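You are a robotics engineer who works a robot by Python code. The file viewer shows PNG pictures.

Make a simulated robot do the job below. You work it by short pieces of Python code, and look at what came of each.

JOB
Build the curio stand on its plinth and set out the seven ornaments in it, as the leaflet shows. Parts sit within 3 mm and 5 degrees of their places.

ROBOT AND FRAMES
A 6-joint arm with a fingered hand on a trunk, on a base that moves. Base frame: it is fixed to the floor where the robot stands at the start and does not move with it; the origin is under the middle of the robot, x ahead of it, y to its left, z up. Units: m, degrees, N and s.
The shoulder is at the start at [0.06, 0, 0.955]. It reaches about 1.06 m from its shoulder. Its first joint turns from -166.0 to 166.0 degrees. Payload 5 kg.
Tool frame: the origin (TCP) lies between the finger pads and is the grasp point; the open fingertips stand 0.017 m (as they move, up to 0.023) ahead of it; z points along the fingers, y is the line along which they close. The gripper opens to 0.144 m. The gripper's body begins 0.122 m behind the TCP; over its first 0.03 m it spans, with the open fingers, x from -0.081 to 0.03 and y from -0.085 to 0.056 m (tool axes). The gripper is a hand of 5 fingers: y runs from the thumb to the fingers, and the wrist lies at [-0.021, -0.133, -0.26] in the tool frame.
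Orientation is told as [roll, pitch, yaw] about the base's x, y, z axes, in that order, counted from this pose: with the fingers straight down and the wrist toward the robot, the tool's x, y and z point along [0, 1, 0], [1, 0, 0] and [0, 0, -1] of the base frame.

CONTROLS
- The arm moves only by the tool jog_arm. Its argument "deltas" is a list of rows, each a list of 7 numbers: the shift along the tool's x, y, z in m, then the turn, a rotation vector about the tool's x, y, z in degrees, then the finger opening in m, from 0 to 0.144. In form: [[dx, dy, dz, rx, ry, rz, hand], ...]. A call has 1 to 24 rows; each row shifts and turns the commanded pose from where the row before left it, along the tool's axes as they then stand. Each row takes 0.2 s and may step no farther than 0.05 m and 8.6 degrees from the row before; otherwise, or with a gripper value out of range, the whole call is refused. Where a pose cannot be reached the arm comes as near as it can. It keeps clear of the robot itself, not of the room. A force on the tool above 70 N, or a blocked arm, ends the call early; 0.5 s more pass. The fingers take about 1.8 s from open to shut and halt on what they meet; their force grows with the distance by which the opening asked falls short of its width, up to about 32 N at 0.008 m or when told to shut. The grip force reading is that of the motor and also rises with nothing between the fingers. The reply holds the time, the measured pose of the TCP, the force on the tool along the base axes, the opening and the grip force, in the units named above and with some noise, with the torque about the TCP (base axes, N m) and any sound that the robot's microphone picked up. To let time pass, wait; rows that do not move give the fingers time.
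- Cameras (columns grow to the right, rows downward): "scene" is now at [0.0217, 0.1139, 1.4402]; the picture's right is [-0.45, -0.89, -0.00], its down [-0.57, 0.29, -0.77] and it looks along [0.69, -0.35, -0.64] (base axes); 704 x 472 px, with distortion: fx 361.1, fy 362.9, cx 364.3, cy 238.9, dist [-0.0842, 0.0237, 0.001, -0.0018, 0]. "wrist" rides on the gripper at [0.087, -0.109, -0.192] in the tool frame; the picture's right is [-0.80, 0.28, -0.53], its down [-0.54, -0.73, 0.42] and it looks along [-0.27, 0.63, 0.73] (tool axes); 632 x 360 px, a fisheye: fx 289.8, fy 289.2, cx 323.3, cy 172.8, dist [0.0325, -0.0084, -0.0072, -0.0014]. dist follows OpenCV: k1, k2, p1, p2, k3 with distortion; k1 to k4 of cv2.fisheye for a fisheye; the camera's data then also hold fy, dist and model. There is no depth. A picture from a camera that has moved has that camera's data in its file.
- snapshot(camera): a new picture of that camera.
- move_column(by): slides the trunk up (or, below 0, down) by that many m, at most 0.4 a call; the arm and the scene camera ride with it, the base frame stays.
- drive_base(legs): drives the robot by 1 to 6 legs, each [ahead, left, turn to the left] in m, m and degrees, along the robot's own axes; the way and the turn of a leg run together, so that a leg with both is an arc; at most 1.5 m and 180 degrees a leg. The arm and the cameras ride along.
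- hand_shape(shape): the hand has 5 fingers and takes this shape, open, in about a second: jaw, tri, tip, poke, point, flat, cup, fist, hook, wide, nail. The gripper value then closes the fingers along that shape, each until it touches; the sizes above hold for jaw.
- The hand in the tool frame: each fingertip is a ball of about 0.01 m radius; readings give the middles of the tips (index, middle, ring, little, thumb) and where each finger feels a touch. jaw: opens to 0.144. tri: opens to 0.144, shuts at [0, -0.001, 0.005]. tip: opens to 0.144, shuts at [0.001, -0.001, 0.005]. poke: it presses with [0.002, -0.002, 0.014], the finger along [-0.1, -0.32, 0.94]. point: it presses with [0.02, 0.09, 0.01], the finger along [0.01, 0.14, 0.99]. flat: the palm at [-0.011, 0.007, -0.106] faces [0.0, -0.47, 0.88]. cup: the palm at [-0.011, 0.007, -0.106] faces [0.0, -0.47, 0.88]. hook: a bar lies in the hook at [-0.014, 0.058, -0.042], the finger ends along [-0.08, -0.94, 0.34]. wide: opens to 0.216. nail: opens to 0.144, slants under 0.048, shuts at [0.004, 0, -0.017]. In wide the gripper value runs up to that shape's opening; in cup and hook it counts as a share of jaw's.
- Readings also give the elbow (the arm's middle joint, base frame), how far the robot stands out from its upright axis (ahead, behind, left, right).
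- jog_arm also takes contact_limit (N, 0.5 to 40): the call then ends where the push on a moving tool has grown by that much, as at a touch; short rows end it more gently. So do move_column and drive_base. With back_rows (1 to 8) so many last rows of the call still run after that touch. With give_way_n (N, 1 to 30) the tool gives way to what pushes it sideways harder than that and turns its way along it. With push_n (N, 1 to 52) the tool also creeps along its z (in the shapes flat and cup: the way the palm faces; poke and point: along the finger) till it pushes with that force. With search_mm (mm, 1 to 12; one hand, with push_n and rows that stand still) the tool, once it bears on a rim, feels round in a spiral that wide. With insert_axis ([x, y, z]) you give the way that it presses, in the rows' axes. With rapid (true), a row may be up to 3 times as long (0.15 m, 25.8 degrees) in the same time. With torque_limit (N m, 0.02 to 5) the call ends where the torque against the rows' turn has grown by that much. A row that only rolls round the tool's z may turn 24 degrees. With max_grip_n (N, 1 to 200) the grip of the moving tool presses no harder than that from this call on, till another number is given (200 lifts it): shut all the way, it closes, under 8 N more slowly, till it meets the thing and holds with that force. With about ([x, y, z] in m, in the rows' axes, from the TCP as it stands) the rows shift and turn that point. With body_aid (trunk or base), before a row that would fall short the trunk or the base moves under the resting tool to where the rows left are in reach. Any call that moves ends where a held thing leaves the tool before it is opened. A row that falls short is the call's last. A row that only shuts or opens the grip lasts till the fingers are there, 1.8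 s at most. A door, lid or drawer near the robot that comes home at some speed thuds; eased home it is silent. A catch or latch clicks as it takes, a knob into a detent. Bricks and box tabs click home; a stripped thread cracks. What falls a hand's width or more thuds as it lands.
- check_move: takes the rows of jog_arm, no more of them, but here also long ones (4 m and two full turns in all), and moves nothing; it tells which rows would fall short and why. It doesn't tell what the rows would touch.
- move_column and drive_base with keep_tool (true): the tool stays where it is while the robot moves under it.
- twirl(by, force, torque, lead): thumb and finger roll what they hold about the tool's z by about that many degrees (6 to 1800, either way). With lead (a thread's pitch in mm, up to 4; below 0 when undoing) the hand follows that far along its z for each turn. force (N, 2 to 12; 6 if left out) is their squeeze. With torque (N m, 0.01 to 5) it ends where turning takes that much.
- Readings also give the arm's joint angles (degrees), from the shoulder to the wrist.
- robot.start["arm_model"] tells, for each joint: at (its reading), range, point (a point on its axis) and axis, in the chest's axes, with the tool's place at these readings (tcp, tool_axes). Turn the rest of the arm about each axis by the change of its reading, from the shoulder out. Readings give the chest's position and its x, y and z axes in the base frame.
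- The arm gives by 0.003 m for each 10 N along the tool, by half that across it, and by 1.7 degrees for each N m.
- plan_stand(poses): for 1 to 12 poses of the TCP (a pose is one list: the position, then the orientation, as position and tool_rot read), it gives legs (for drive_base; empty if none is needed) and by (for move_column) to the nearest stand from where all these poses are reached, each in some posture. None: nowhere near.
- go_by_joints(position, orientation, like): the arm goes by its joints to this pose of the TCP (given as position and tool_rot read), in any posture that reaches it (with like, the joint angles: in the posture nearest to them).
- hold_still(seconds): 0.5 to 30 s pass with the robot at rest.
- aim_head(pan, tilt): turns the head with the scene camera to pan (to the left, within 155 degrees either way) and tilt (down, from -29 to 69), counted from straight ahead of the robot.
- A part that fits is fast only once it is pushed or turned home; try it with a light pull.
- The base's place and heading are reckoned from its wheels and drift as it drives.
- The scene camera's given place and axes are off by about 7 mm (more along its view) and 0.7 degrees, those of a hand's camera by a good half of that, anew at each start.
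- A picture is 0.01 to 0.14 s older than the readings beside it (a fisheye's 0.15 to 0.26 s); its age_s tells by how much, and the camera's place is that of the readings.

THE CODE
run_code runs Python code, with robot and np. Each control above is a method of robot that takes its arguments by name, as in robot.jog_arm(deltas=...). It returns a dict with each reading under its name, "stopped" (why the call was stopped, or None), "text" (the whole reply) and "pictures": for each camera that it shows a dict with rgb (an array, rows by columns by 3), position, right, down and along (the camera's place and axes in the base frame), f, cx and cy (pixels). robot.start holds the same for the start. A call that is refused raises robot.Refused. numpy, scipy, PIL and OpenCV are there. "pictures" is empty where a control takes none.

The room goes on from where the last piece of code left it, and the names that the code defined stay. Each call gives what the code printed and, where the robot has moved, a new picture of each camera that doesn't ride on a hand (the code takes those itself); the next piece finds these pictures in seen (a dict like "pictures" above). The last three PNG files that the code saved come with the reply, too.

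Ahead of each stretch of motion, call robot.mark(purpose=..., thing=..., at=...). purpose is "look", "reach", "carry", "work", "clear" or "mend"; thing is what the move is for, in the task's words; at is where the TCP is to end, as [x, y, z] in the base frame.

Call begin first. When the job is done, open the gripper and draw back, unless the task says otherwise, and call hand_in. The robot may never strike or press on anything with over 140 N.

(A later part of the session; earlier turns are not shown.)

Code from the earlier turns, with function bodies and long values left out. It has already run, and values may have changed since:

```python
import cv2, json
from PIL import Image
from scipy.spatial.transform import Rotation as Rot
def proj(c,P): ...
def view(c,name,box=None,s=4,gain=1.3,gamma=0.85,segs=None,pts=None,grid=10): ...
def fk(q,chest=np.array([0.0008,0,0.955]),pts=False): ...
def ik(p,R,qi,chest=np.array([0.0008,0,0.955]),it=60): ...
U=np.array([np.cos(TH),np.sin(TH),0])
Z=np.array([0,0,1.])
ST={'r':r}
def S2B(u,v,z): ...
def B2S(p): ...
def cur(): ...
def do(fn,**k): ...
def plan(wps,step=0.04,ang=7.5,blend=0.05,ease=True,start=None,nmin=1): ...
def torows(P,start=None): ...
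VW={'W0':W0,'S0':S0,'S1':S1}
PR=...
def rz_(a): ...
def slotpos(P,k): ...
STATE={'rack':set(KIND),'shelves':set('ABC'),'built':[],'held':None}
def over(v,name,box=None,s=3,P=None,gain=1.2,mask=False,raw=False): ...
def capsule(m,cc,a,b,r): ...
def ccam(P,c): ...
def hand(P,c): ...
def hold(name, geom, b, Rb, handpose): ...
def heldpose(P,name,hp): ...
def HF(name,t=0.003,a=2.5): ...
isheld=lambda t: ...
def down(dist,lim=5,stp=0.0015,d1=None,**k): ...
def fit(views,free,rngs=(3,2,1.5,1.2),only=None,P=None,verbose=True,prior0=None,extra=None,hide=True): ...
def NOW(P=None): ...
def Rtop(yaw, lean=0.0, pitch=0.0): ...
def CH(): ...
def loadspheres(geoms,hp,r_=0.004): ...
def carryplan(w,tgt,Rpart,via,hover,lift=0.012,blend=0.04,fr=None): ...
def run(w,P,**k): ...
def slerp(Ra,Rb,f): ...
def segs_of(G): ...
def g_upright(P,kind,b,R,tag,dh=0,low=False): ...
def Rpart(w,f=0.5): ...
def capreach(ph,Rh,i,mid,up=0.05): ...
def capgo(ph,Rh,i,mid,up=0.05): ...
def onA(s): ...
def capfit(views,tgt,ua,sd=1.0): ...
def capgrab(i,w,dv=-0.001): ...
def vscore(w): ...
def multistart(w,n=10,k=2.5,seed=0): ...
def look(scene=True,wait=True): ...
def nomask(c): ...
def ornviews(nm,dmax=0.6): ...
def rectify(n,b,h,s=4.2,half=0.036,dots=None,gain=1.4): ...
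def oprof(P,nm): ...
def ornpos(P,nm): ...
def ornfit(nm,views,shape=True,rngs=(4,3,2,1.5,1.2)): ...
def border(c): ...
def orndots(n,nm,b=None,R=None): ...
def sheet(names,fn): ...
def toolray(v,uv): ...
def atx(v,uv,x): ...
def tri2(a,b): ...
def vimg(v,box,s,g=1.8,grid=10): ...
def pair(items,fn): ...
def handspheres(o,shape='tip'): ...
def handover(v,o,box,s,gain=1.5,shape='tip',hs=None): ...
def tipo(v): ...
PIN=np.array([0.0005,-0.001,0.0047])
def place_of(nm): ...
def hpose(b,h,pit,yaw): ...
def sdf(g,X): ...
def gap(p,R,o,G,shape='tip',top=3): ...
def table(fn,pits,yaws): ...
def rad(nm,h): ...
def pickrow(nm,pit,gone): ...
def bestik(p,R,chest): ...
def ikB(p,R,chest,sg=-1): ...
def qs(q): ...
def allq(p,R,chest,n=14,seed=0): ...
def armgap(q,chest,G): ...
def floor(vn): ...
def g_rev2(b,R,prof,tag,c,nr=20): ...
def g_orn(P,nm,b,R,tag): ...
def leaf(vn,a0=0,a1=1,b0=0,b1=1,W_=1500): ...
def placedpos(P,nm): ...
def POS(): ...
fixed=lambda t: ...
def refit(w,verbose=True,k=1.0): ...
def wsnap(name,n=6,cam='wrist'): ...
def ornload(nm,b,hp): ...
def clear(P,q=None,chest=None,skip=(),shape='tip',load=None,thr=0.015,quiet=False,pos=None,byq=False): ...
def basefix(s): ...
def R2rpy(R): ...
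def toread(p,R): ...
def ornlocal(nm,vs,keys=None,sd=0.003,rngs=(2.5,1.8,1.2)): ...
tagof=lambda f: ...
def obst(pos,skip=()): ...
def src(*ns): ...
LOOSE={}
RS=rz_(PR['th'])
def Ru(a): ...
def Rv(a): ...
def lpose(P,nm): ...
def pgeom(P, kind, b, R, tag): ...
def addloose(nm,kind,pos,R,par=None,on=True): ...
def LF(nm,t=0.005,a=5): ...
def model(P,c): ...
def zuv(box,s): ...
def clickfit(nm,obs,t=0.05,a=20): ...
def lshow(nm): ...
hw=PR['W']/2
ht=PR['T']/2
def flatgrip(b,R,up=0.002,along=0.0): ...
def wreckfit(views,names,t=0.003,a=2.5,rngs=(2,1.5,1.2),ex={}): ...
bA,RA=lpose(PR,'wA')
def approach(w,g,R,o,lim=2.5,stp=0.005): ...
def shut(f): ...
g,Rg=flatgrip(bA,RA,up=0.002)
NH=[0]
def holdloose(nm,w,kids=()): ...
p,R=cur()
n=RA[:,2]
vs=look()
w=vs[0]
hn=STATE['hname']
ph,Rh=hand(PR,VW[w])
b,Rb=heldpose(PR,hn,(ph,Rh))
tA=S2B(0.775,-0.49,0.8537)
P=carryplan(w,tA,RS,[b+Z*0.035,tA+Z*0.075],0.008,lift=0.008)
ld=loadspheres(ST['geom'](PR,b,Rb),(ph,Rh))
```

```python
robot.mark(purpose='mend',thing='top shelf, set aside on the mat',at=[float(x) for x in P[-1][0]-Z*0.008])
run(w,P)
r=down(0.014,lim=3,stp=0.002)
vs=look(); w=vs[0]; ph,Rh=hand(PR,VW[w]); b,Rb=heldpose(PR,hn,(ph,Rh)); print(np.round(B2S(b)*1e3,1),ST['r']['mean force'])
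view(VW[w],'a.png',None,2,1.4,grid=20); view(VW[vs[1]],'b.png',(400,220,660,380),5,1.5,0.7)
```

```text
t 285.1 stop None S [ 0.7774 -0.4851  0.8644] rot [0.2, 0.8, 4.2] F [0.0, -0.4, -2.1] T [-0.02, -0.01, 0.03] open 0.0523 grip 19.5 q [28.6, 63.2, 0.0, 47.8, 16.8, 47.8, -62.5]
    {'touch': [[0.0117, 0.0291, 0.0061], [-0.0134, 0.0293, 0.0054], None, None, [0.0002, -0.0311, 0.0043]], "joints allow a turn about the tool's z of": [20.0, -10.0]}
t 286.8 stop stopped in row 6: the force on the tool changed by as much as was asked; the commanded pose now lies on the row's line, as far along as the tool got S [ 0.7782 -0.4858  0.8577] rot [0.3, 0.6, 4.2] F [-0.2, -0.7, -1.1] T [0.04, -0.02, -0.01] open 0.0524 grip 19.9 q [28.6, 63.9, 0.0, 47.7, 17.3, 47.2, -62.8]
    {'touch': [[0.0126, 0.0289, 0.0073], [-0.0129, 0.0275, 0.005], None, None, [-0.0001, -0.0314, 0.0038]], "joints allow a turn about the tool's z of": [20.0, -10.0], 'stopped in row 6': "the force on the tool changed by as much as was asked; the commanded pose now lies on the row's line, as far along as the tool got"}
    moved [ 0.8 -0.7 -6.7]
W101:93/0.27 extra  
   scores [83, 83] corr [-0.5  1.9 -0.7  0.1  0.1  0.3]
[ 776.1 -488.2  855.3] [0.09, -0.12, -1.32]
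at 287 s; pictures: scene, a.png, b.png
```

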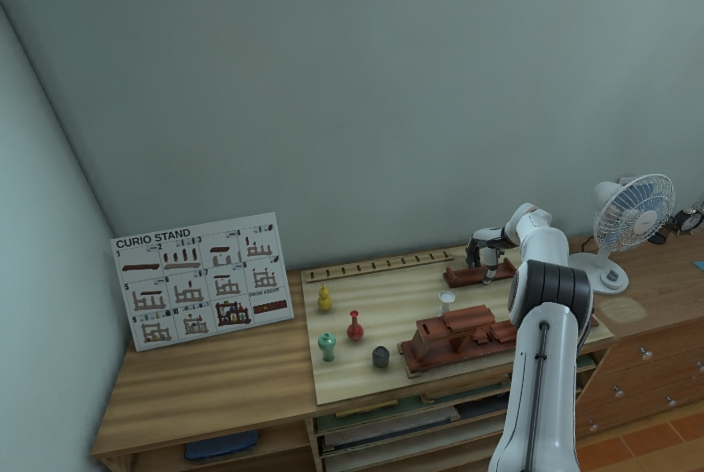

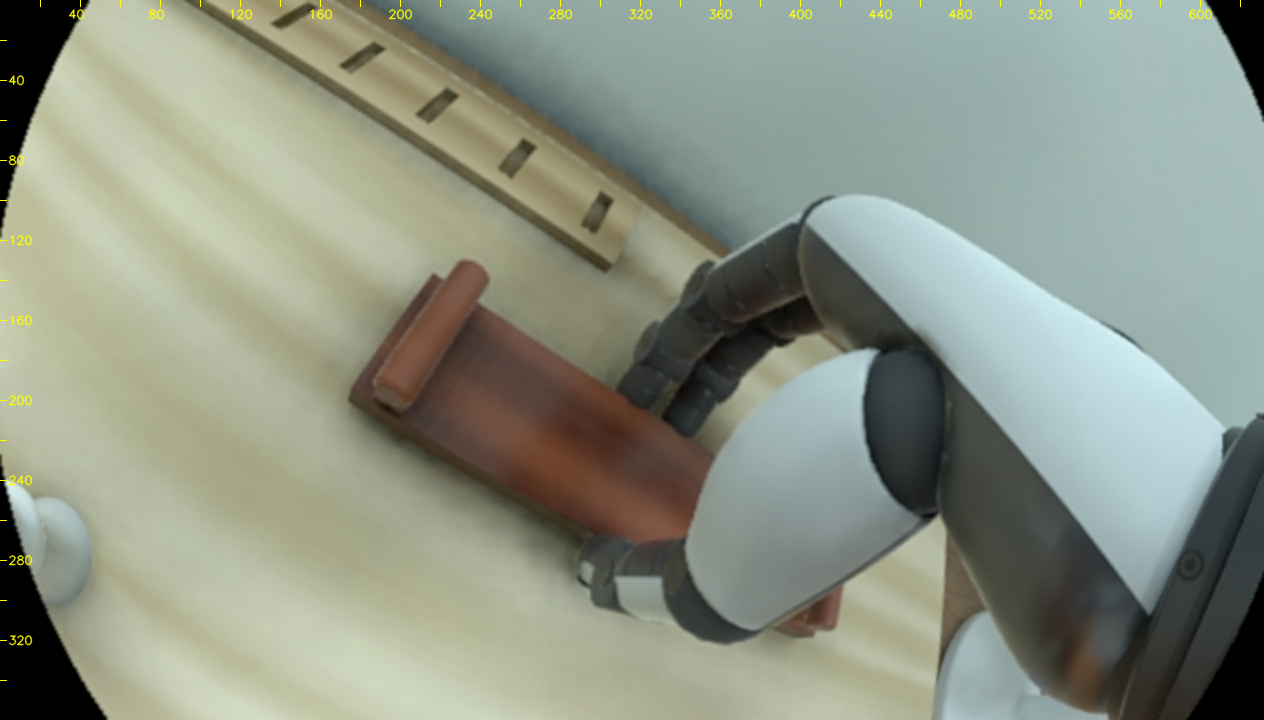

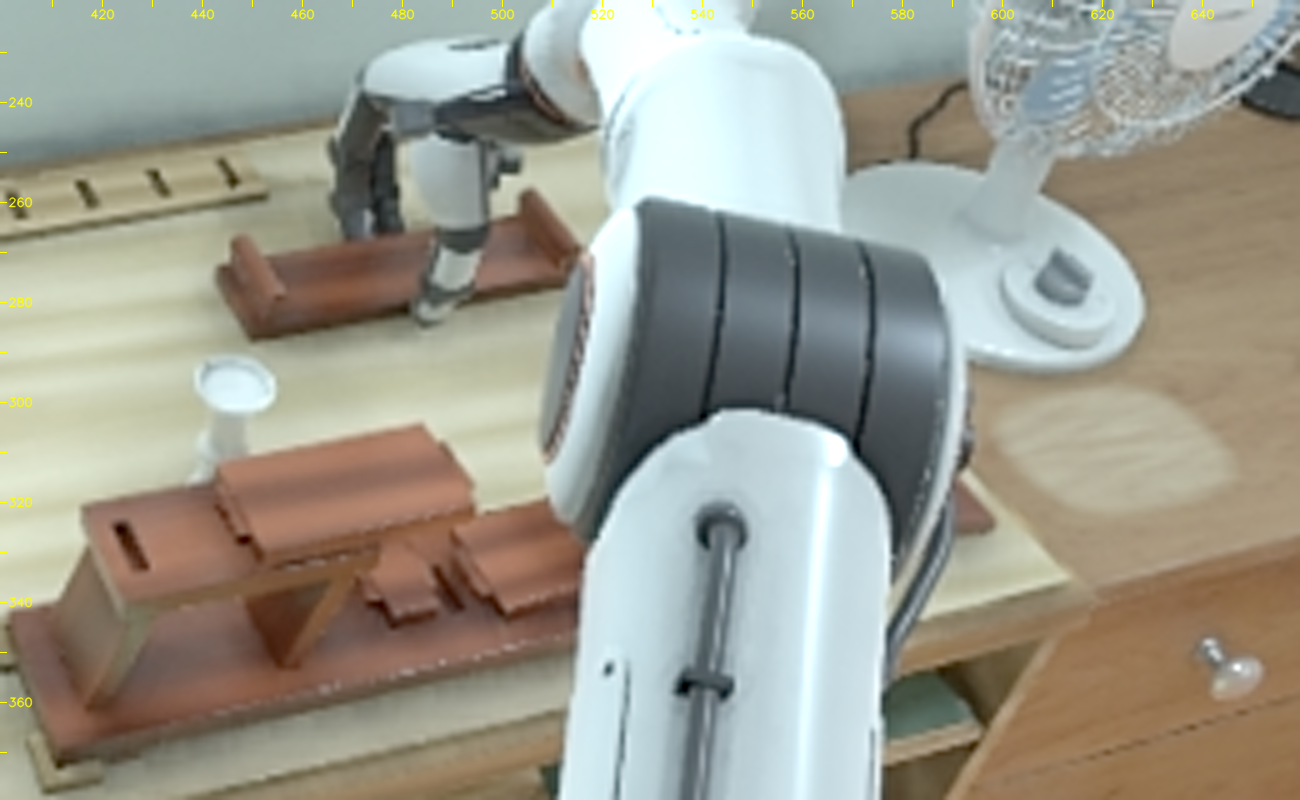

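```python
def setdown(nm,w,kids=()):
    hn=STATE['hname']; b,Rb=heldpose(PR,hn,hand(PR,VW[w])); STATE['held']=None; return b,Rb
b,Rb=setdown('A',w)
addloose('pA','A',B2S(b)*[1,1,0]+[0,0,0.8537],rz_(np.degrees(np.arctan2(Rb[1,0],Rb[0,0]))))
addloose('pK1','K',(0,0.1,0),np.eye(3),par='pA'); addloose('pK3','K',(0,-0.1,0),np.eye(3),par='pA')
r=do(robot.jog_arm,deltas=[[0]*6+[0.078]]); ST['o']=0.078
ph,Rh=hand(PR,VW[w]); tg=S2B(0.532,-0.70,0.955)
robot.mark(purpose='mend',thing='fallen middle upright',at=[float(x) for x in tg])
P=plan([(ph+Z*0.095,Rh,0.078),(tg+Z*0.015+U*0.05,Rtop(PR['th'],-0.5),0.078),(tg,None,0.078)],start=(ph,Rh))
q,best,em=clear(P,shape='tri',thr=0.02)
run(w,P)
vs=look(); w=vs[0]
view(VW[w],'a.png',(80,100,440,360),4,1.6,0.7); view(VW[vs[1]],'b.png',(470,270,630,360),8,1.6,0.7)
```

```text
t 289.1 stop None S [ 0.7778 -0.4851  0.8576] rot [0.2, 0.6, 4.2] F [-1.0, -0.2, 0.4] T [-0.05, -0.01, 0.01] open 0.0773 grip 0.0 q [28.6, 63.9, 0.0, 47.7, 17.2, 47.2, -62.7]
    {'mean force': [-0.06, -0.13, -0.36], "joints allow a turn about the tool's z of": [20.0, -10.0]}
n 12 ik err 0.0000 q end [ 54  55   0  51  17  70 -94] q4 37..50 q5 11..17 q6 49..74 q7 -93..-60 max step 8 | thumb/pA 16@0, middle/pA 17@0, index/pA 17@0
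t 292.0 stop None S [ 0.5331 -0.7012  0.9551] rot [0.0, 0.4, 5.3] F [0.0, 0.0, 0.5] T [-0.02, -0.04, 0.01] open 0.0774 grip 0.0 q [54.6, 54.8, 0.0, 50.2, 17.1, 70.5, -93.7]
    {"joints allow a turn about the tool's z of": [130.0, -10.0]}
W102:695/0.36 extra  
   scores [427, 427] corr [-1.   5.5  1.4  0.9 -0.8 -2. ]
at 292 s; pictures: scene, a.png, b.png
```

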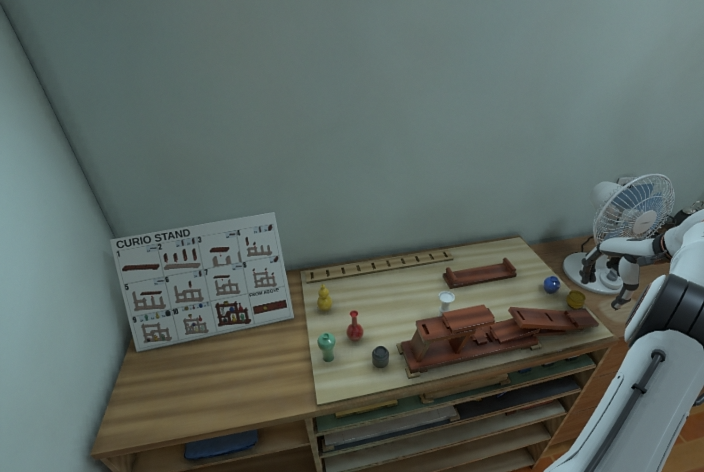

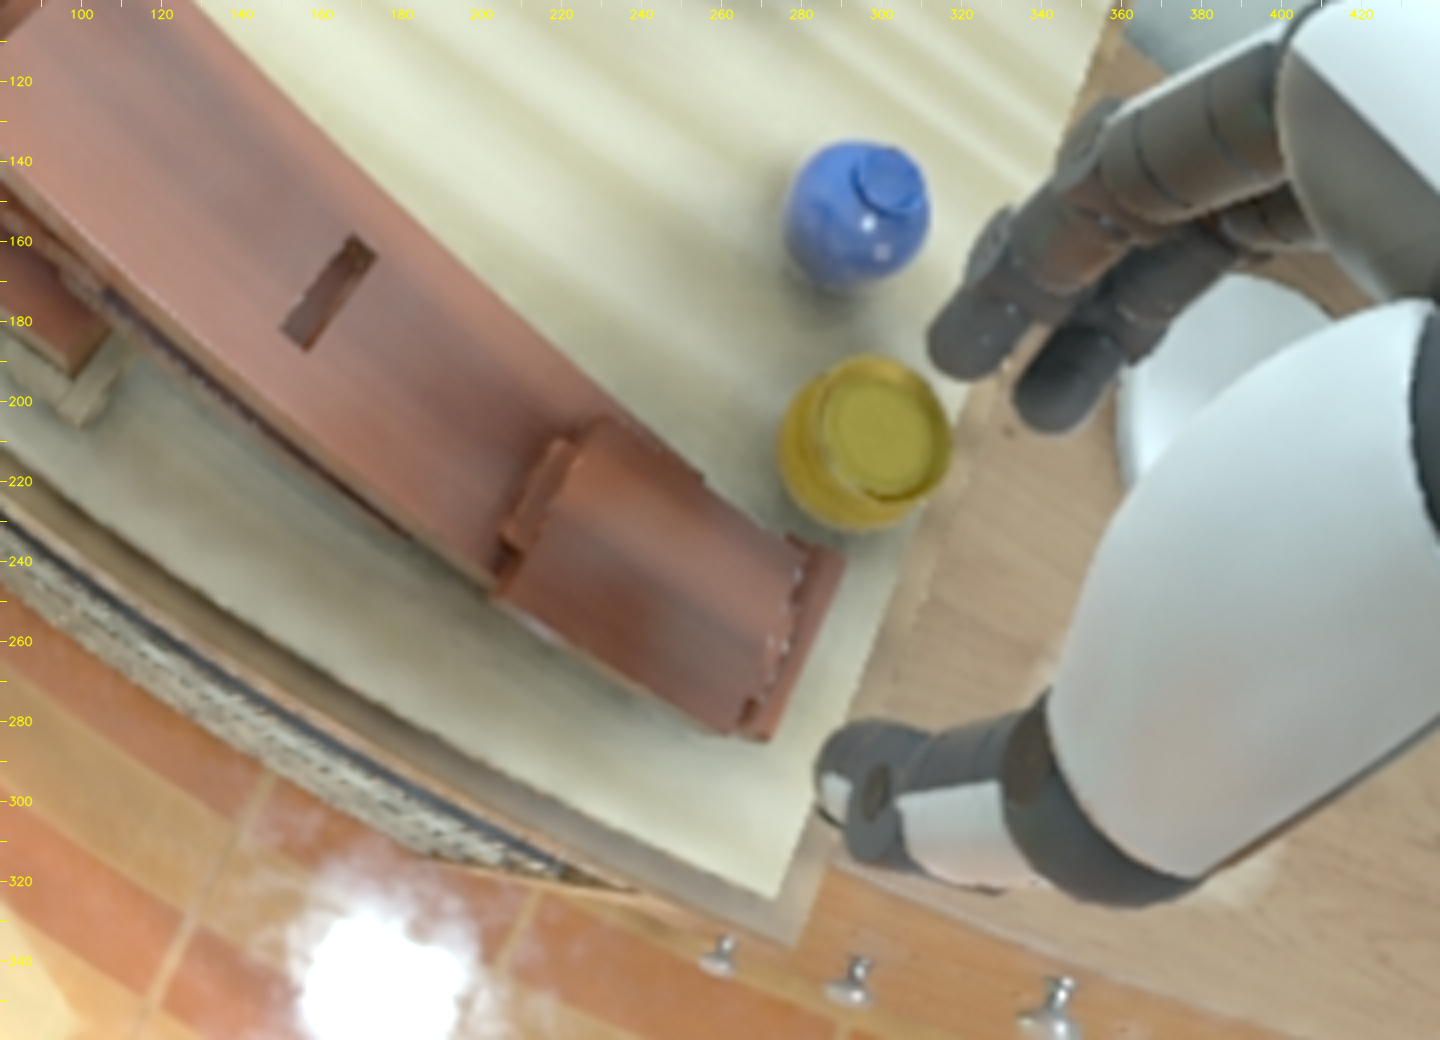

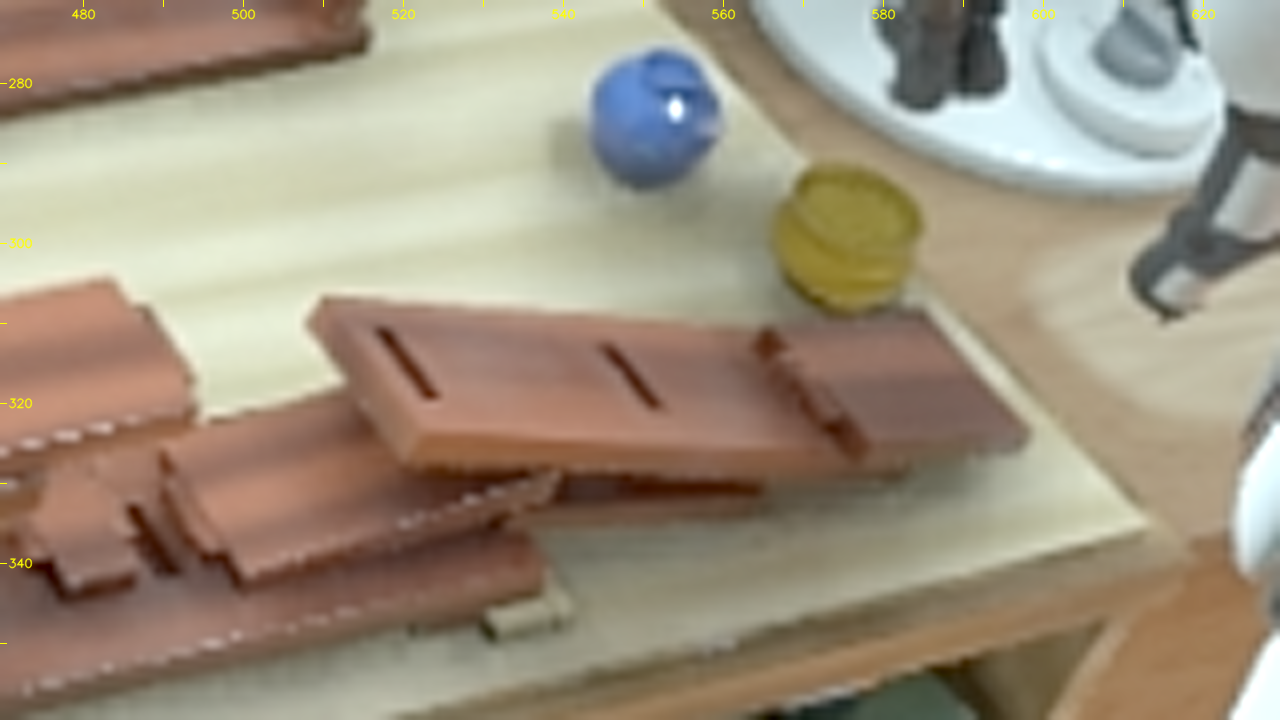

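```python
w,sv=vs; a=zuv((80,100),4); b_=zuv((470,270),8)
STATE['loose']-={'w3','wB'}
addloose('wM','M',(0.528,-0.675,0.865),Ru(103)@RS)
clickfit('wM',[(w,a(600,428),(hw,ht,-.035)),(w,a(500,598),(-hw,ht,-.035)),(w,a(800,556),(hw,ht,.035)),(w,a(728,732),(-hw,ht,.035)),(sv,b_(778,326),(hw,ht,-.035)),(sv,b_(870,440),(-hw,ht,-.035))],t=0.015,a=6)
addloose('wK4','K',(0.524,-0.700,0.847),Ru(88)@RS)
clickfit('wK4',[(w,a(828,556),(0.029,0.005,.017)),(w,a(755,738),(-0.029,0.005,.017))],t=0.004,a=4)
addloose('xB','B',(0.5356,-0.559,0.8884),Ru(17.6)@RS)
addloose('x3','T',(0.533,-0.46,0.882),Ru(78)@RS)
clickfit('x3',[(sv,b_(170,432),(hw,ht,-.055)),(sv,b_(245,562),(-hw,ht,-.055)),(sv,b_(548,472),(-hw,ht,.055)),(sv,b_(250,583),(-hw,-ht,-.055))],t=0.004,a=5)
for v in vs: VW[v]['state']['loose']=set(STATE['loose'])
wreckfit(vs,['wM','wK4','xB','x3','w4','pA'],rngs=(3,2,1.5,1.2))
over(w,'a.png',(20,60,380,320),4,gain=1.6); over(sv,'b.png',(470,270,630,360),8,gain=1.6)
```

```text
wM [ 0.1 -2.9  0.7  0.9 -0.   0.6  0.2  1.2 -1.5  0.8  0.4  1.4]
   wM M at [ 526.4 -664.6  862.6] x [ 1.     0.018 -0.005] y [ 0.009 -0.217  0.976] z [ 0.016 -0.976 -0.217]
wK4 [-0.   0.4  0.2  0.4]
   wK4 K at [ 532.9 -692.8  847.8] x [1.    0.014 0.004] y [-0.004  0.051  0.999] z [ 0.013 -0.999  0.051]
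x3 [-0.9 -0.1  0.4  0.1  1.5 -0.4 -0.8  0.3]
   x3 T at [ 534.3 -459.3  880.8] x [1.    0.014 0.01 ] y [-0.011  0.093  0.996] z [ 0.013 -0.996  0.094]
   wM M at [ 526.7 -665.   866.8] x [ 1.    -0.002  0.015] y [-0.015 -0.185  0.983] z [ 0.001 -0.983 -0.185]
   wK4 K at [ 536.6 -694.2  848.2] x [ 0.999 -0.039 -0.03 ] y [0.032 0.046 0.998] z [-0.038 -0.998  0.047]
   xB B at [ 535.1 -560.3  891.4] x [1.    0.001 0.001] y [-0.001  0.944  0.331] z [-0.001 -0.331  0.944]
   x3 T at [ 533.1 -458.6  879.7] x [ 0.999  0.032 -0.   ] y [-0.003  0.123  0.992] z [ 0.032 -0.992  0.123]
   w4 T at [ 535.2 -550.1  858.4] x [ 0.999  0.045 -0.   ] y [ 0.012 -0.269  0.963] z [ 0.044 -0.962 -0.269]
   pA A at [ 776.3 -488.1  853.6] x [ 1.    -0.007 -0.003] y [ 0.007  1.    -0.005] z [0.003 0.005 1.   ]
at 292 s; pictures: a.png, b.png
```

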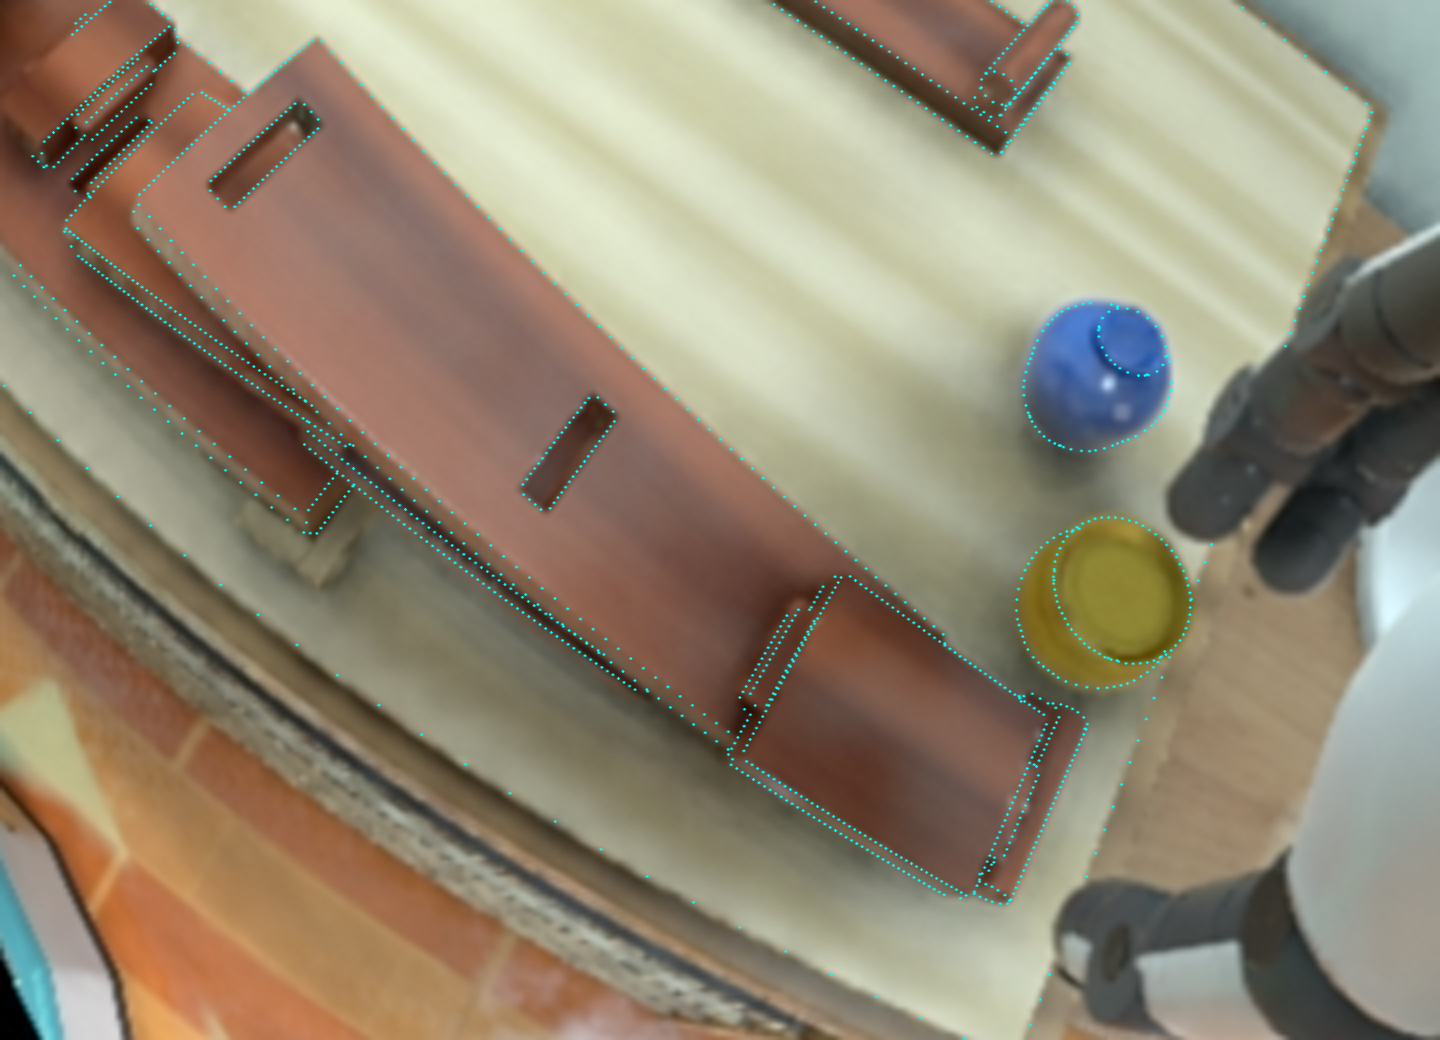

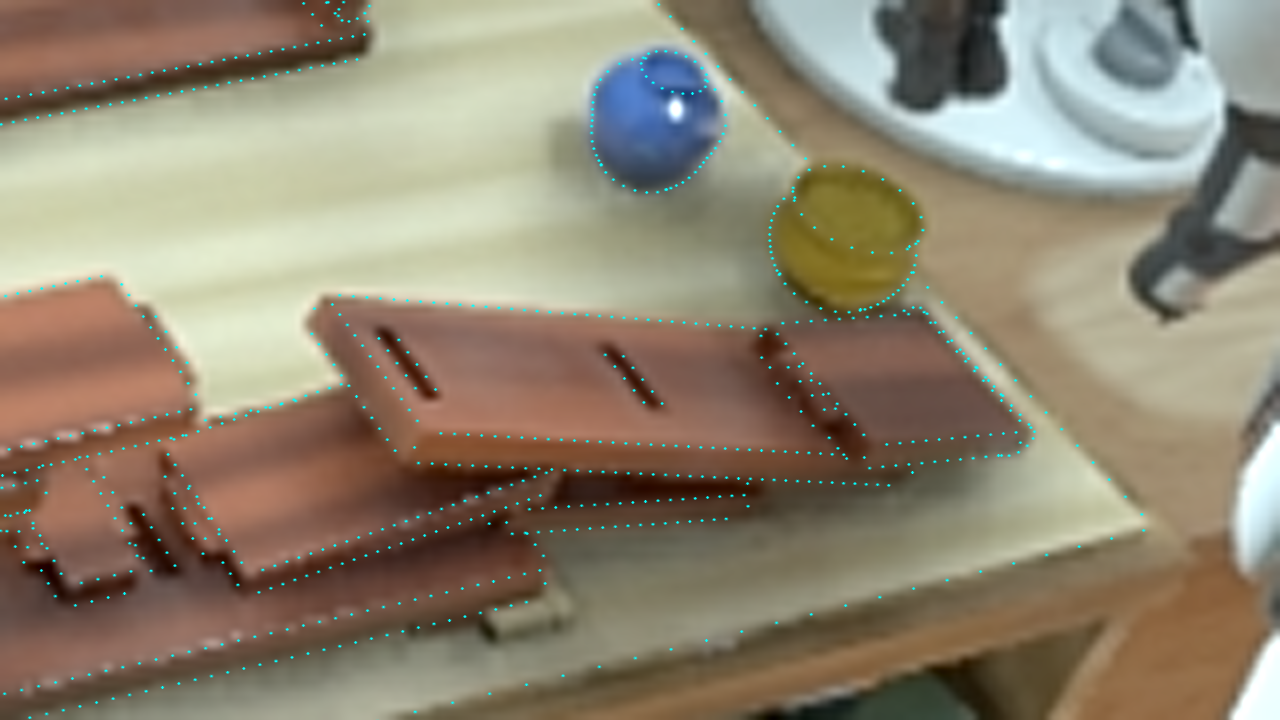

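```python
RT0=Rtop(PR['th'],0.)
def wgrip(b,R,h,t,dy=0.0):
    # b,R: shoulder pose of an upright (z along its length); pinch h above the shoulder, dy toward its upper face; t: hand tilt counted from that face's normal
    Rh=R@RS.T@Ru(-90)@Ru(t)@RT0
    return b+R@np.array([0,dy,h])-Rh@PIN,Rh
def lb(nm):
    b,R=lpose(PR,nm); k=LOOSE[nm]['kind']
    return (b-R[:,2]*PR['h'+k]/2,R) if k in 'TMS' else (b,R)
N_=NOW()
SL={'p3':slotpos(N_,3),'p4':slotpos(N_,4),'C1':slotpos(N_,1)+Z*0.084,'C2':slotpos(N_,2)+Z*0.084,'B3':slotpos(N_,3)+Z*0.124,'B4':slotpos(N_,4)+Z*0.124}
jobs=[('wT','C1',0.08,38),('wS','C2',0.016,38),('wS','C2r',0.013,-15),('x3','p3',0.09,42),('w4','p4',0.08,25),('wK4','B4',0.014,38),('wM','B3',0.05,30)]
for base in ((-0.014,-0.10),(-0.014,-0.25),(0.02,-0.35),(0.05,-0.45)):
    ch=np.array([base[0],base[1],1.113]); print('base',base)
    for nm,sl,h,t in jobs:
        p0,R0_=wgrip(*lb(nm),h,t)
        if sl=='C2r': p1,R1=wgrip(SL['C2']+Z*0.026,Ru(180)@RS,h,t)
        else: p1,R1=wgrip(SL[sl],RS,h,t)
        q,e=ik(p0,R0_,[45,45,0,60,20,60,-80],ch,100); qa=q.copy(); em=e; qq=[q]
        for f in np.linspace(0,1,16)[1:]:
            q,e=ik(p0+(p1-p0)*f+Z*0.06*np.sin(np.pi*f),slerp(R0_,R1,f),q,ch,60); em=max(em,e); qq.append(q)
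        print('  %-4s %-3s'%(nm,sl),np.round(qa).astype(int),np.round(q).astype(int),'err %.3f'%em,'step',int(np.abs(np.diff(qq,axis=0)).max()))
print([ (j['range']) for j in robot.start['arm_model']['joints']] if 'joints' in robot.start['arm_model'] else robot.start['arm_model'].keys())
```

```text
base (-0.014, -0.1)
  wT   C1  [ 44  33   0  98  38  77 -93] [ -22    3    0  131 -100   60   43] err 0.000 step 21
  wS   C2  [  45   43    0   95   43   71 -100] [  -7    9    0  136 -119   49   62] err 0.000 step 41
  wS   C2r [  24   18    0  126  128    9 -165] [ 46  50   0  93  39 107 -97] err 0.000 step 49
  x3   p3  [ 52  55   0  69  27  86 -96] [  11   10    0  133 -133   34   74] err 0.000 step 83
  w4   p4  [ 56  89   0  12  12 116 -91] [   6  118    0    2 -142  161 -172] err 0.777 step 64
  wK4  B4  [ 60  78   0  29  19  94 -88] [ 22  10   0 127  53 -26 -93] err 0.065 step 58
  wM   B3  [ 60  93   0   2  10 119 -89] [  -4  118    0    2 -149  161 -172] err 0.801 step 77
base (-0.014, -0.25)
  wT   C1  [ 31  21   0 117  53  63 -91] [-40  14   0 117 -93  76  38] err 0.000 step 19
  wS   C2  [  32   32    0  115   62   59 -103] [ -28   15    0  128 -103   64   53] err 0.000 step 33
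  wS   C2r [  3  14   0 132  52 -12 -62] [  33   41    0  113   56   95 -101] err 0.000 step 42
  x3   p3  [ 42  40   0  97  42  70 -97] [ -12   11    0  133 -111   49   61] err 0.000 step 34
  w4   p4  [ 48  56   0  76  33  84 -97] [  -4   21    0  133 -137   65   64] err 0.000 step 79
  wK4  B4  [ 54  69   0  47  23  91 -89] [   1    6    0  132 -117   42   57] err 0.000 step 41
  wM   B3  [ 54  67   0  52  24  96 -94] [ -17    6    0  131 -110   63   44] err 0.000 step 35
base (0.02, -0.35)
  wT   C1  [ 21  12   0 130  66  54 -92] [-51  20   0 108 -91  88  35] err 0.000 step 22
  wS   C2  [  22   25    0  129   77   52 -109] [-42  18   0 122 -96  75  49] err 0.000 step 39
  wS   C2r [-13  11   0 137  79 -22 -71] [  24   34    0  127   68   91 -107] err 0.000 step 62
  x3   p3  [  36   30    0  115   53   61 -102] [ -28   11    0  132 -102   60   57] err 0.000 step 29
  w4   p4  [  44   44    0   99   43   74 -103] [ -21   20    0  135 -124   73   60] err 0.000 step 57
  wK4  B4  [ 51  51   0  81  34  76 -95] [ -15    3    0  136 -107   54   51] err 0.000 step 34
  wM   B3  [  51   51    0   84   34   82 -100] [ -33    8    0  129 -103   76   39] err 0.000 step 33
base (0.05, -0.45)
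  wT   C1  [  6   5   0 139  82  44 -92] [-60  29   0  94 -90  99  29] err 0.000 step 33
  wS   C2  [   9   20    0  138   97   47 -116] [-53  25   0 112 -91  85  45] err 0.000 step 75
  wS   C2r [-29  12   0 135  99 -32 -73] [  14  -28    0  112  164  -82 -155] err 0.836 step 57
  x3   p3  [  27   21    0  130   67   54 -105] [-42  15   0 126 -94  71  54] err 0.000 step 32
  w4   p4  [  37   35    0  117   55   66 -108] [ -36   22    0  131 -112   81   54] err 0.000 step 47
  wK4  B4  [  46   40    0  103   45   66 -101] [-32   5   0 134 -99  67  48] err 0.000 step 31
  wM   B3  [  47   39    0  105   45   73 -105] [-46  13   0 121 -98  88  35] err 0.000 step 33
dict_keys(['at', 'range', 'point', 'axis', 'slides', 'tcp', 'tool_axes'])
at 292 s; pictures: none, as the robot has not moved
```

```python
print(robot.start['arm_model']['range'])
c0=ccam(PR,VW[sv]); CH0=CH()
print(np.round(c0['position']-CH0,3), np.round(ccam(PR,VW['S1'])['position'],3) if 'S1' in VW else '')
def simcam(ch,pan):
    Rr=rz_(pan+7.9); c=dict(c0); c['position']=ch+Rr@(c0['position']-CH0)
    for k in ('right','down','along'): c[k]=Rr@c0[k]
    return c
def simimg(ch,pan,q,G,o=0.056,shape='tip',ctr=None,half=90,s=2):
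    c=simcam(ch,pan); p,R=fk(q,ch); im=np.full((472,704,3),235,np.uint8); m=np.zeros((472,704),np.uint8)
    _,_,L,AX=fk(q,ch,True); ax=AX[3]; off=((L[3]-L[1])@ax)*ax
    for a_,b2_,r_ in ((L[1],L[3]-off,.045),(L[3]-ax*.005,L[3]+ax*.005,.062),(L[3],L[4],.045),(L[4],L[5],.043),(L[5],L[6],.045)): capsule(m,c,a_,b2_,r_)
    for x in handspheres(o,shape)[1]: capsule(m,c,p+R@x[:3],p+R@x[:3]+1e-4,x[3])
    im[m>0]=(150,150,170); u0=np.int32(proj(c,ctr)[0]); im=cv2.resize(im,None,fx=s,fy=s)
    for a_,b2_ in segs_of([g for g in G if g[0]=='box']): cv2.polylines(im,[np.int32(proj(c,np.linspace(a_,b2_,3))*s)],False,(160,40,0),1)
    im=np.pad(im,((half*s,half*s),(half*s,half*s),(0,0))); return im[u0[1]*s:u0[1]*s+2*half*s,u0[0]*s:u0[0]*s+2*half*s]
Gpl=[g for g in model(PR,{'state':dict(STATE,loose=set(),mat=set(),built=[])}) if g[4]=='plinth']
rows=[]
for base in ((-0.014,-0.10),(-0.014,-0.30),(-0.014,-0.45)):
    ch=np.array([base[0],base[1],1.113]); T=[]
    for sl,kind,h in (('C2','S',0.016),('p3','T',0.09),('p4','T',0.09),('C1','T',0.08),('B3','M',0.05)):
        p1,R1=wgrip(SL[sl]+Z*0.01,RS,h,38); q,e=ik(p1,R1,[-10,10,0,130,-110,55,55],ch,100)
        pan=np.degrees(np.arctan2(SL[sl][1]-ch[1],SL[sl][0]-ch[0]))
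        T.append(simimg(ch,np.clip(pan,-20,0),q,Gpl+g_upright(PR,kind,SL[sl]+Z*.01,RS,'x',low=True),ctr=SL[sl]+Z*0.04,half=75))
    rows.append(np.concatenate(T,1))
Image.fromarray(np.concatenate(rows,0)).save('a.png')
```

```text
[[-164.0, 164.0], [-84.0, 118.0], [0.0, 0.0], [2.0, 147.0], [-164.0, 164.0], [-164.0, 164.0], [-172.0, 172.0]]
[0.031 0.141 0.489] [0.031 0.143 1.443]
at 292 s; pictures: a.png
```

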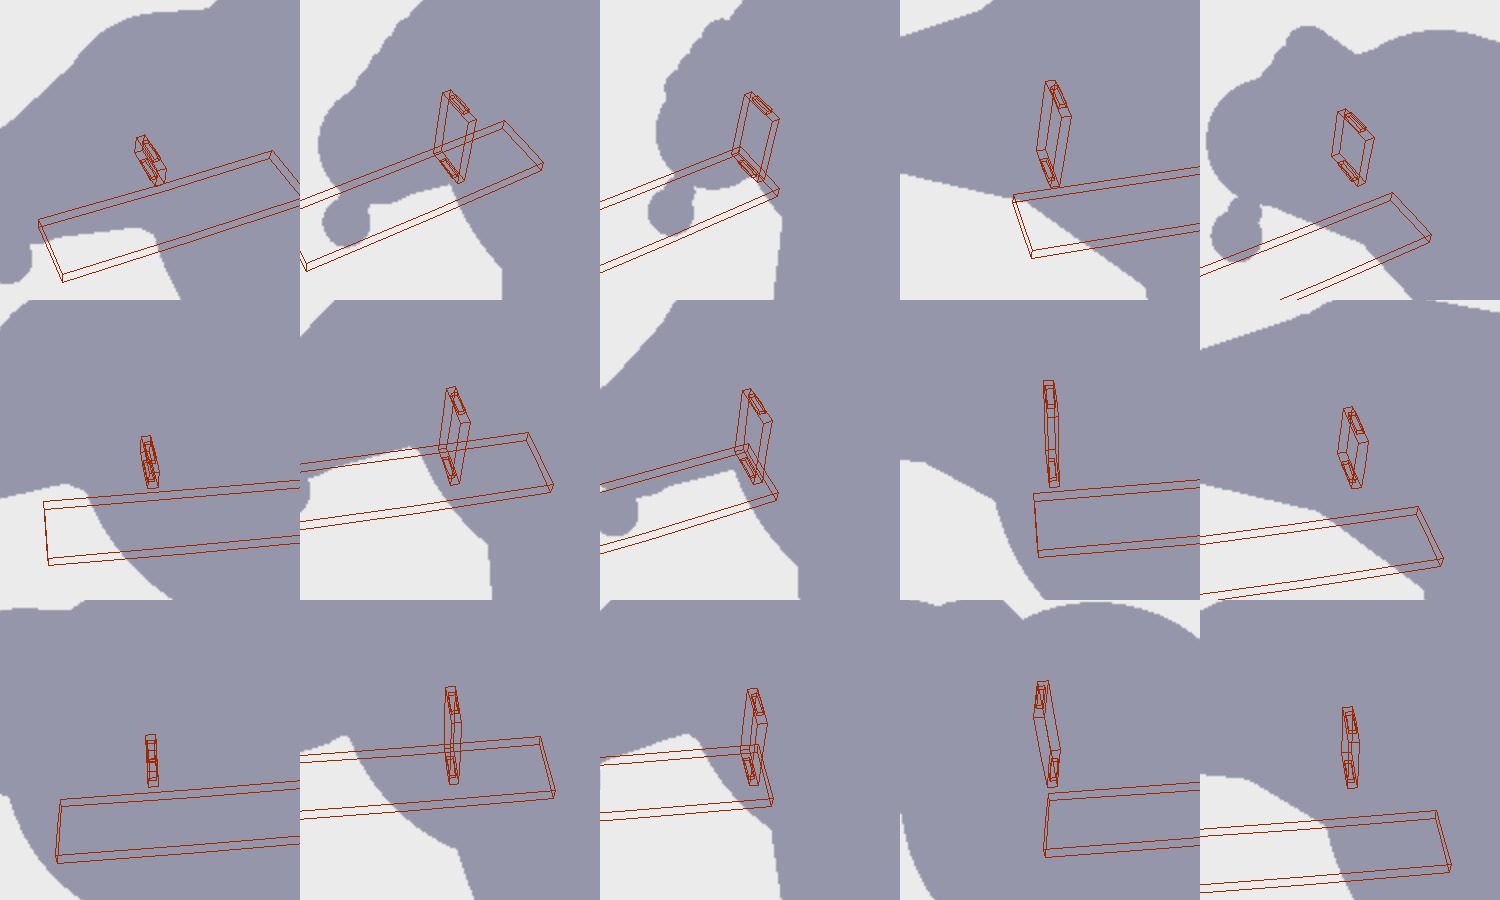

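```python
def flatR(nm):
    b,R=lpose(PR,nm); Rf=R@RS.T@Ru(-90)@RS; return b+Rf[:,2]*PR['T']/2,Rf
tM,RM=flatR('wM')
for al in (0.008,0.012,0.015):
    g,Rg=flatgrip(tM,RM,up=0.0035,along=al); print(al,gap(g,Rg,0.066,obst(POS()),'tri',5))
g,Rg=flatgrip(tM,RM,up=0.0035,along=0.013)
ph,Rh=hand(PR,VW[w]); P=plan([(g+RM[:,2]*0.045+Z*0.0,Rg,0.068),(g+RM[:,2]*0.03,Rg,0.067)],start=(ph,Rh)); clear(P,shape='tri',thr=0.03)
```

```text
0.008 [(np.float64(2.6), 'indextip', 'xB'), (np.float64(6.2), 'thumbtip', 'wM'), (np.float64(6.3), 'middle', 'gold'), (np.float64(19.5), 'middletip', 'table'), (np.float64(19.5), 'middletip', 'wK4')]
0.012 [(np.float64(2.1), 'indextip', 'xB'), (np.float64(6.2), 'thumbtip', 'wM'), (np.float64(9.7), 'middle', 'gold'), (np.float64(20.2), 'middletip', 'table'), (np.float64(21.3), 'indextip', 'wMb')]
0.015 [(np.float64(1.7), 'indextip', 'xB'), (np.float64(6.2), 'thumbtip', 'wM'), (np.float64(12.3), 'middle', 'gold'), (np.float64(20.4), 'indextip', 'wMb'), (np.float64(20.8), 'middletip', 'table')]
n 3 ik err 0.0000 q end [ 55  58   0  52  20  76 -95] q4 49..52 q5 17..20 q6 73..77 q7 -95..-93 max step 4 | middle/gold 20@2, index/wM 22@2, middle/wM 22@2, thumb/wM 23@2
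at 292 s; pictures: none, as the robot has not moved
```

```python
robot.mark(purpose='mend',thing='fallen middle upright',at=[float(x) for x in g])
run(w,P); v0=list(vs)
vs=look(); w=vs[0]
wreckfit(v0+vs,['wM','wK4','xB'])
tM,RM=flatR('wM'); g,Rg=flatgrip(tM,RM,up=0.003,along=0.013); ph,Rh=hand(PR,VW[w])
print(np.round(RM.T@(ph-g)*1e3,1),np.round(np.degrees(Rot.from_matrix(Rg.T@Rh).as_rotvec()),2),gap(g,Rg,0.066,obst(POS()),'tri',4))
over(w,'a.png',(150,120,420,340),4,gain=1.6)
```

```text
t 293.5 stop None S [ 0.5243 -0.6586  0.9041] rot [10.8, 0.0, 5.4] F [0.5, -1.3, 0.6] T [0.02, 0.0, -0.03] open 0.0652 grip 0.0 q [55.5, 57.8, 0.0, 53.5, 20.5, 75.4, -95.6]
    {"joints allow a turn about the tool's z of": [140.0, -20.0]}
W103:983/0.25 extra  
   scores [651, 651] corr [-1.6  3.3  0.9  0.2 -1.1 -0.2]
   wM M at [ 526.6 -665.   867.2] x [ 1.    -0.005  0.018] y [-0.018 -0.178  0.984] z [-0.002 -0.984 -0.178]
   wK4 K at [ 536.8 -694.3  848.3] x [ 0.998 -0.051 -0.041] y [0.044 0.041 0.998] z [-0.049 -0.998  0.043]
   xB B at [ 535.1 -560.4  891.5] x [1. 0. 0.] y [-0.     0.944  0.329] z [-0.    -0.329  0.944]
[-1.2  0.3 27.5] [ 0.43  0.28 -0.03] [(np.float64(1.7), 'indextip', 'xB'), (np.float64(6.2), 'thumbtip', 'wM'), (np.float64(10.7), 'middle', 'gold'), (np.float64(20.5), 'middletip', 'table')]
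at 294 s; pictures: scene, a.png
```

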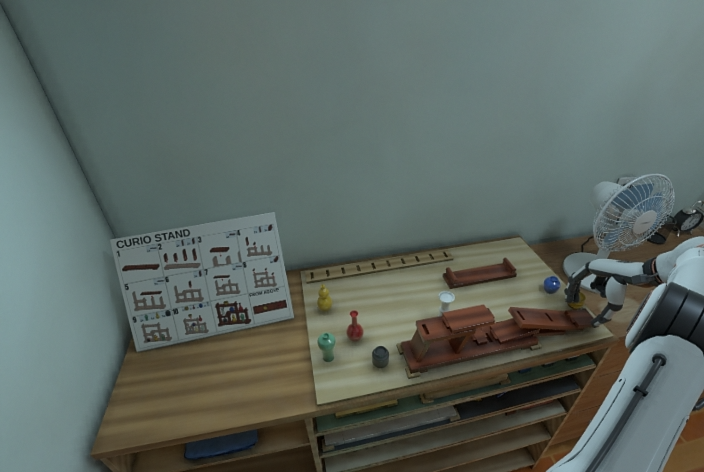

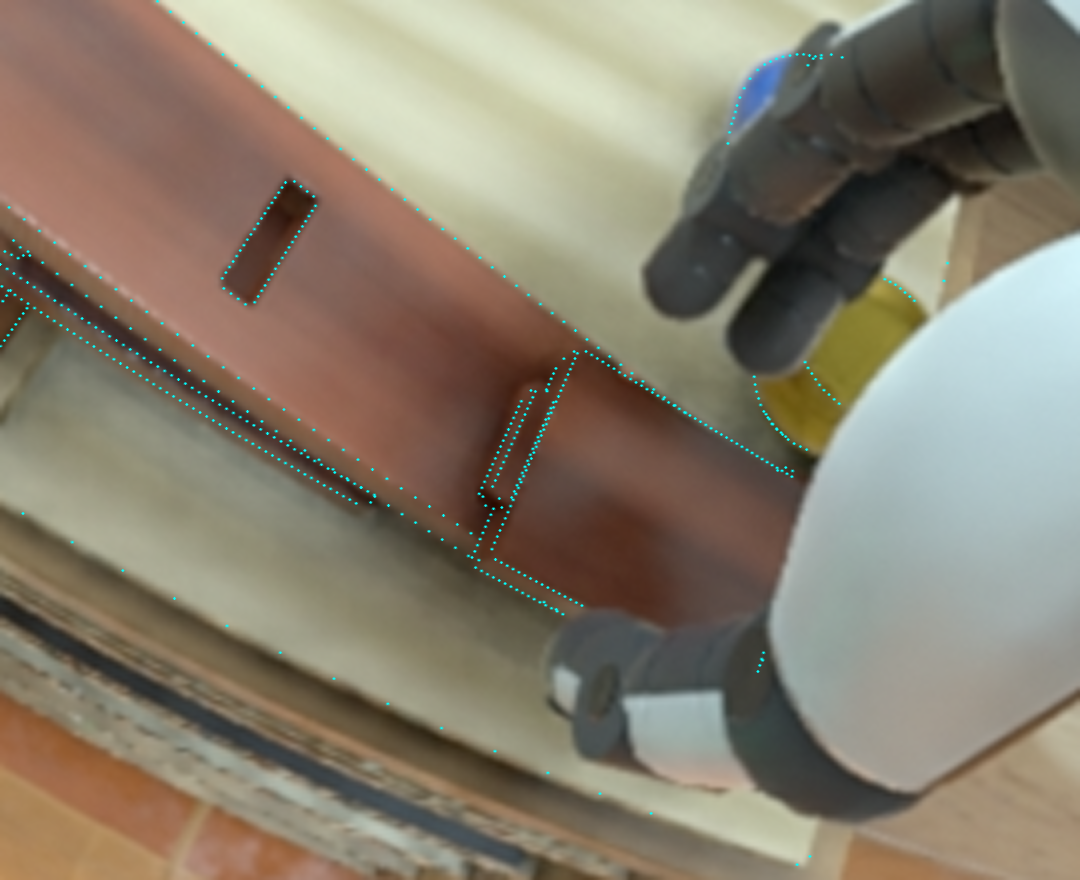

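```python
r=approach(w,g,Rg,0.066,lim=2.0,stp=0.004)
vs=look(scene=False); w=vs[0]; ph,Rh=hand(PR,VW[w]); print(np.round(RM.T@(ph-g)*1e3,1))
if abs((RM.T@(ph-g))[2])<0.0025:
    r=shut(16); hn=holdloose('wM',w)
    p,R=cur(); r=do(robot.jog_arm,deltas=torows([(p+RM[:,2]*d,R,0.) for d in (0.002,0.006,0.013,0.022,0.032)]))
    vs=look(); w=vs[0]; fit([w],HF(hn,0.002,2),only=isheld); print(ST['r']['mean force'])
over(w,'a.png',(150,120,420,340),4,gain=1.6)
Rl=Ru(90)@RS
for uv in ((0.745,-0.20),(0.73,-0.17),(0.76,-0.22)):
    p0,R0_=wgrip(S2B(uv[0],uv[1]+0.035,0.846),Rl,0.05,40,dy=0.004); print(uv,gap(p0,R0_,0.07,obst(POS()),'tip',4),np.round(ik(p0,R0_,[45,45,0,60,20,60,-80],CH(),100)[0]))
```

```text
t 295.9 stop None S [ 0.5245 -0.6527  0.8787] rot [10.6, -0.3, 5.3] F [-0.8, 0.2, -0.2] T [0.0, 0.02, 0.0] open 0.0667 grip 0.0 q [55.2, 58.4, 0.0, 56.3, 23.3, 72.0, -97.2]
    {"joints allow a turn about the tool's z of": [50.0, -20.0]}
W104:936/0.26 extra  
   scores [609, 609] corr [-1.5  0.9 -0.2 -1.5 -1.5  1.3]
[-0.9  1.3  1.4]
t 298.3 stop None S [ 0.5246 -0.6529  0.8789] rot [10.6, -0.3, 5.3] F [-0.3, 0.2, 0.7] T [0.02, 0.01, 0.01] open 0.0508 grip 15.9 q [55.2, 58.3, 0.0, 56.3, 23.3, 72.0, -97.2]
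    {'mean force': [0.33, -0.02, 0.07], 'touch': [[0.0118, 0.0266, 0.0042], [-0.0121, 0.0265, 0.006], None, None, [-0.0001, -0.0287, 0.0054]], "joints allow a turn about the tool's z of": [50.0, -20.0]}
   tips [[0.0113, 0.0342, 0.0048], [-0.012, 0.0344, 0.0052], [-0.035, -0.0091, -0.0892], [-0.0512, -0.0089, -0.0962], [0.0002, -0.0389, 0.004]] [('touch', [[0.0118, 0.0266, 0.0042], [-0.0121, 0.0265, 0.006], None, None, [-0.0001, -0.0287, 0.0054]])]
t 299.7 stop None S [ 0.5237 -0.6566  0.9117] rot [10.6, -0.3, 5.3] F [0.3, -0.8, -0.2] T [0.0, -0.01, 0.0] open 0.0508 grip 15.5 q [55.6, 57.0, 0.0, 54.0, 20.9, 75.5, -95.9]
    {'touch': [[0.0122, 0.027, 0.0052], [-0.0121, 0.0254, 0.0063], None, None, [0.0003, -0.0289, 0.0067]], "joints allow a turn about the tool's z of": [140.0, -20.0]}
W105:911/0.24 extra  
   scores [610, 611] corr [-0.5  2.1  1.1  0.3 -1.8 -0.2]
W105:76/0.43 extra  g2x -2.5±0.8, g2y -0.7±1.5, g2z 1.0±0.5, g2u_a 0.73±1.25, g2v_a -0.46±0.52, g2z_a -0.10±1.21
[0.04, -0.14, -0.57]
(0.745, -0.2) [(np.float64(-3.9), 'thumbtip', 'table'), (np.float64(22.9), 'wrist', 'gu'), (np.float64(32.1), 'palm', 'pK1i'), (np.float64(35.9), 'palm', 'pK1')] [ 22.  56.   0.  75.  54.  60. -78.]
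(0.73, -0.17) [(np.float64(-3.9), 'thumbtip', 'table'), (np.float64(10.8), 'palm', 'gu'), (np.float64(35.4), 'wrist', 'wT'), (np.float64(47.0), 'wrist', 'wTt')] [ 20.  52.   0.  82.  59.  57. -81.]
(0.76, -0.22) [(np.float64(-3.9), 'thumbtip', 'table'), (np.float64(16.1), 'palm', 'pK1i'), (np.float64(20.6), 'palm', 'pK1'), (np.float64(23.3), 'little', 'pA')] [ 23.  59.   0.  69.  51.  62. -76.]
at 300 s; pictures: scene, a.png
```

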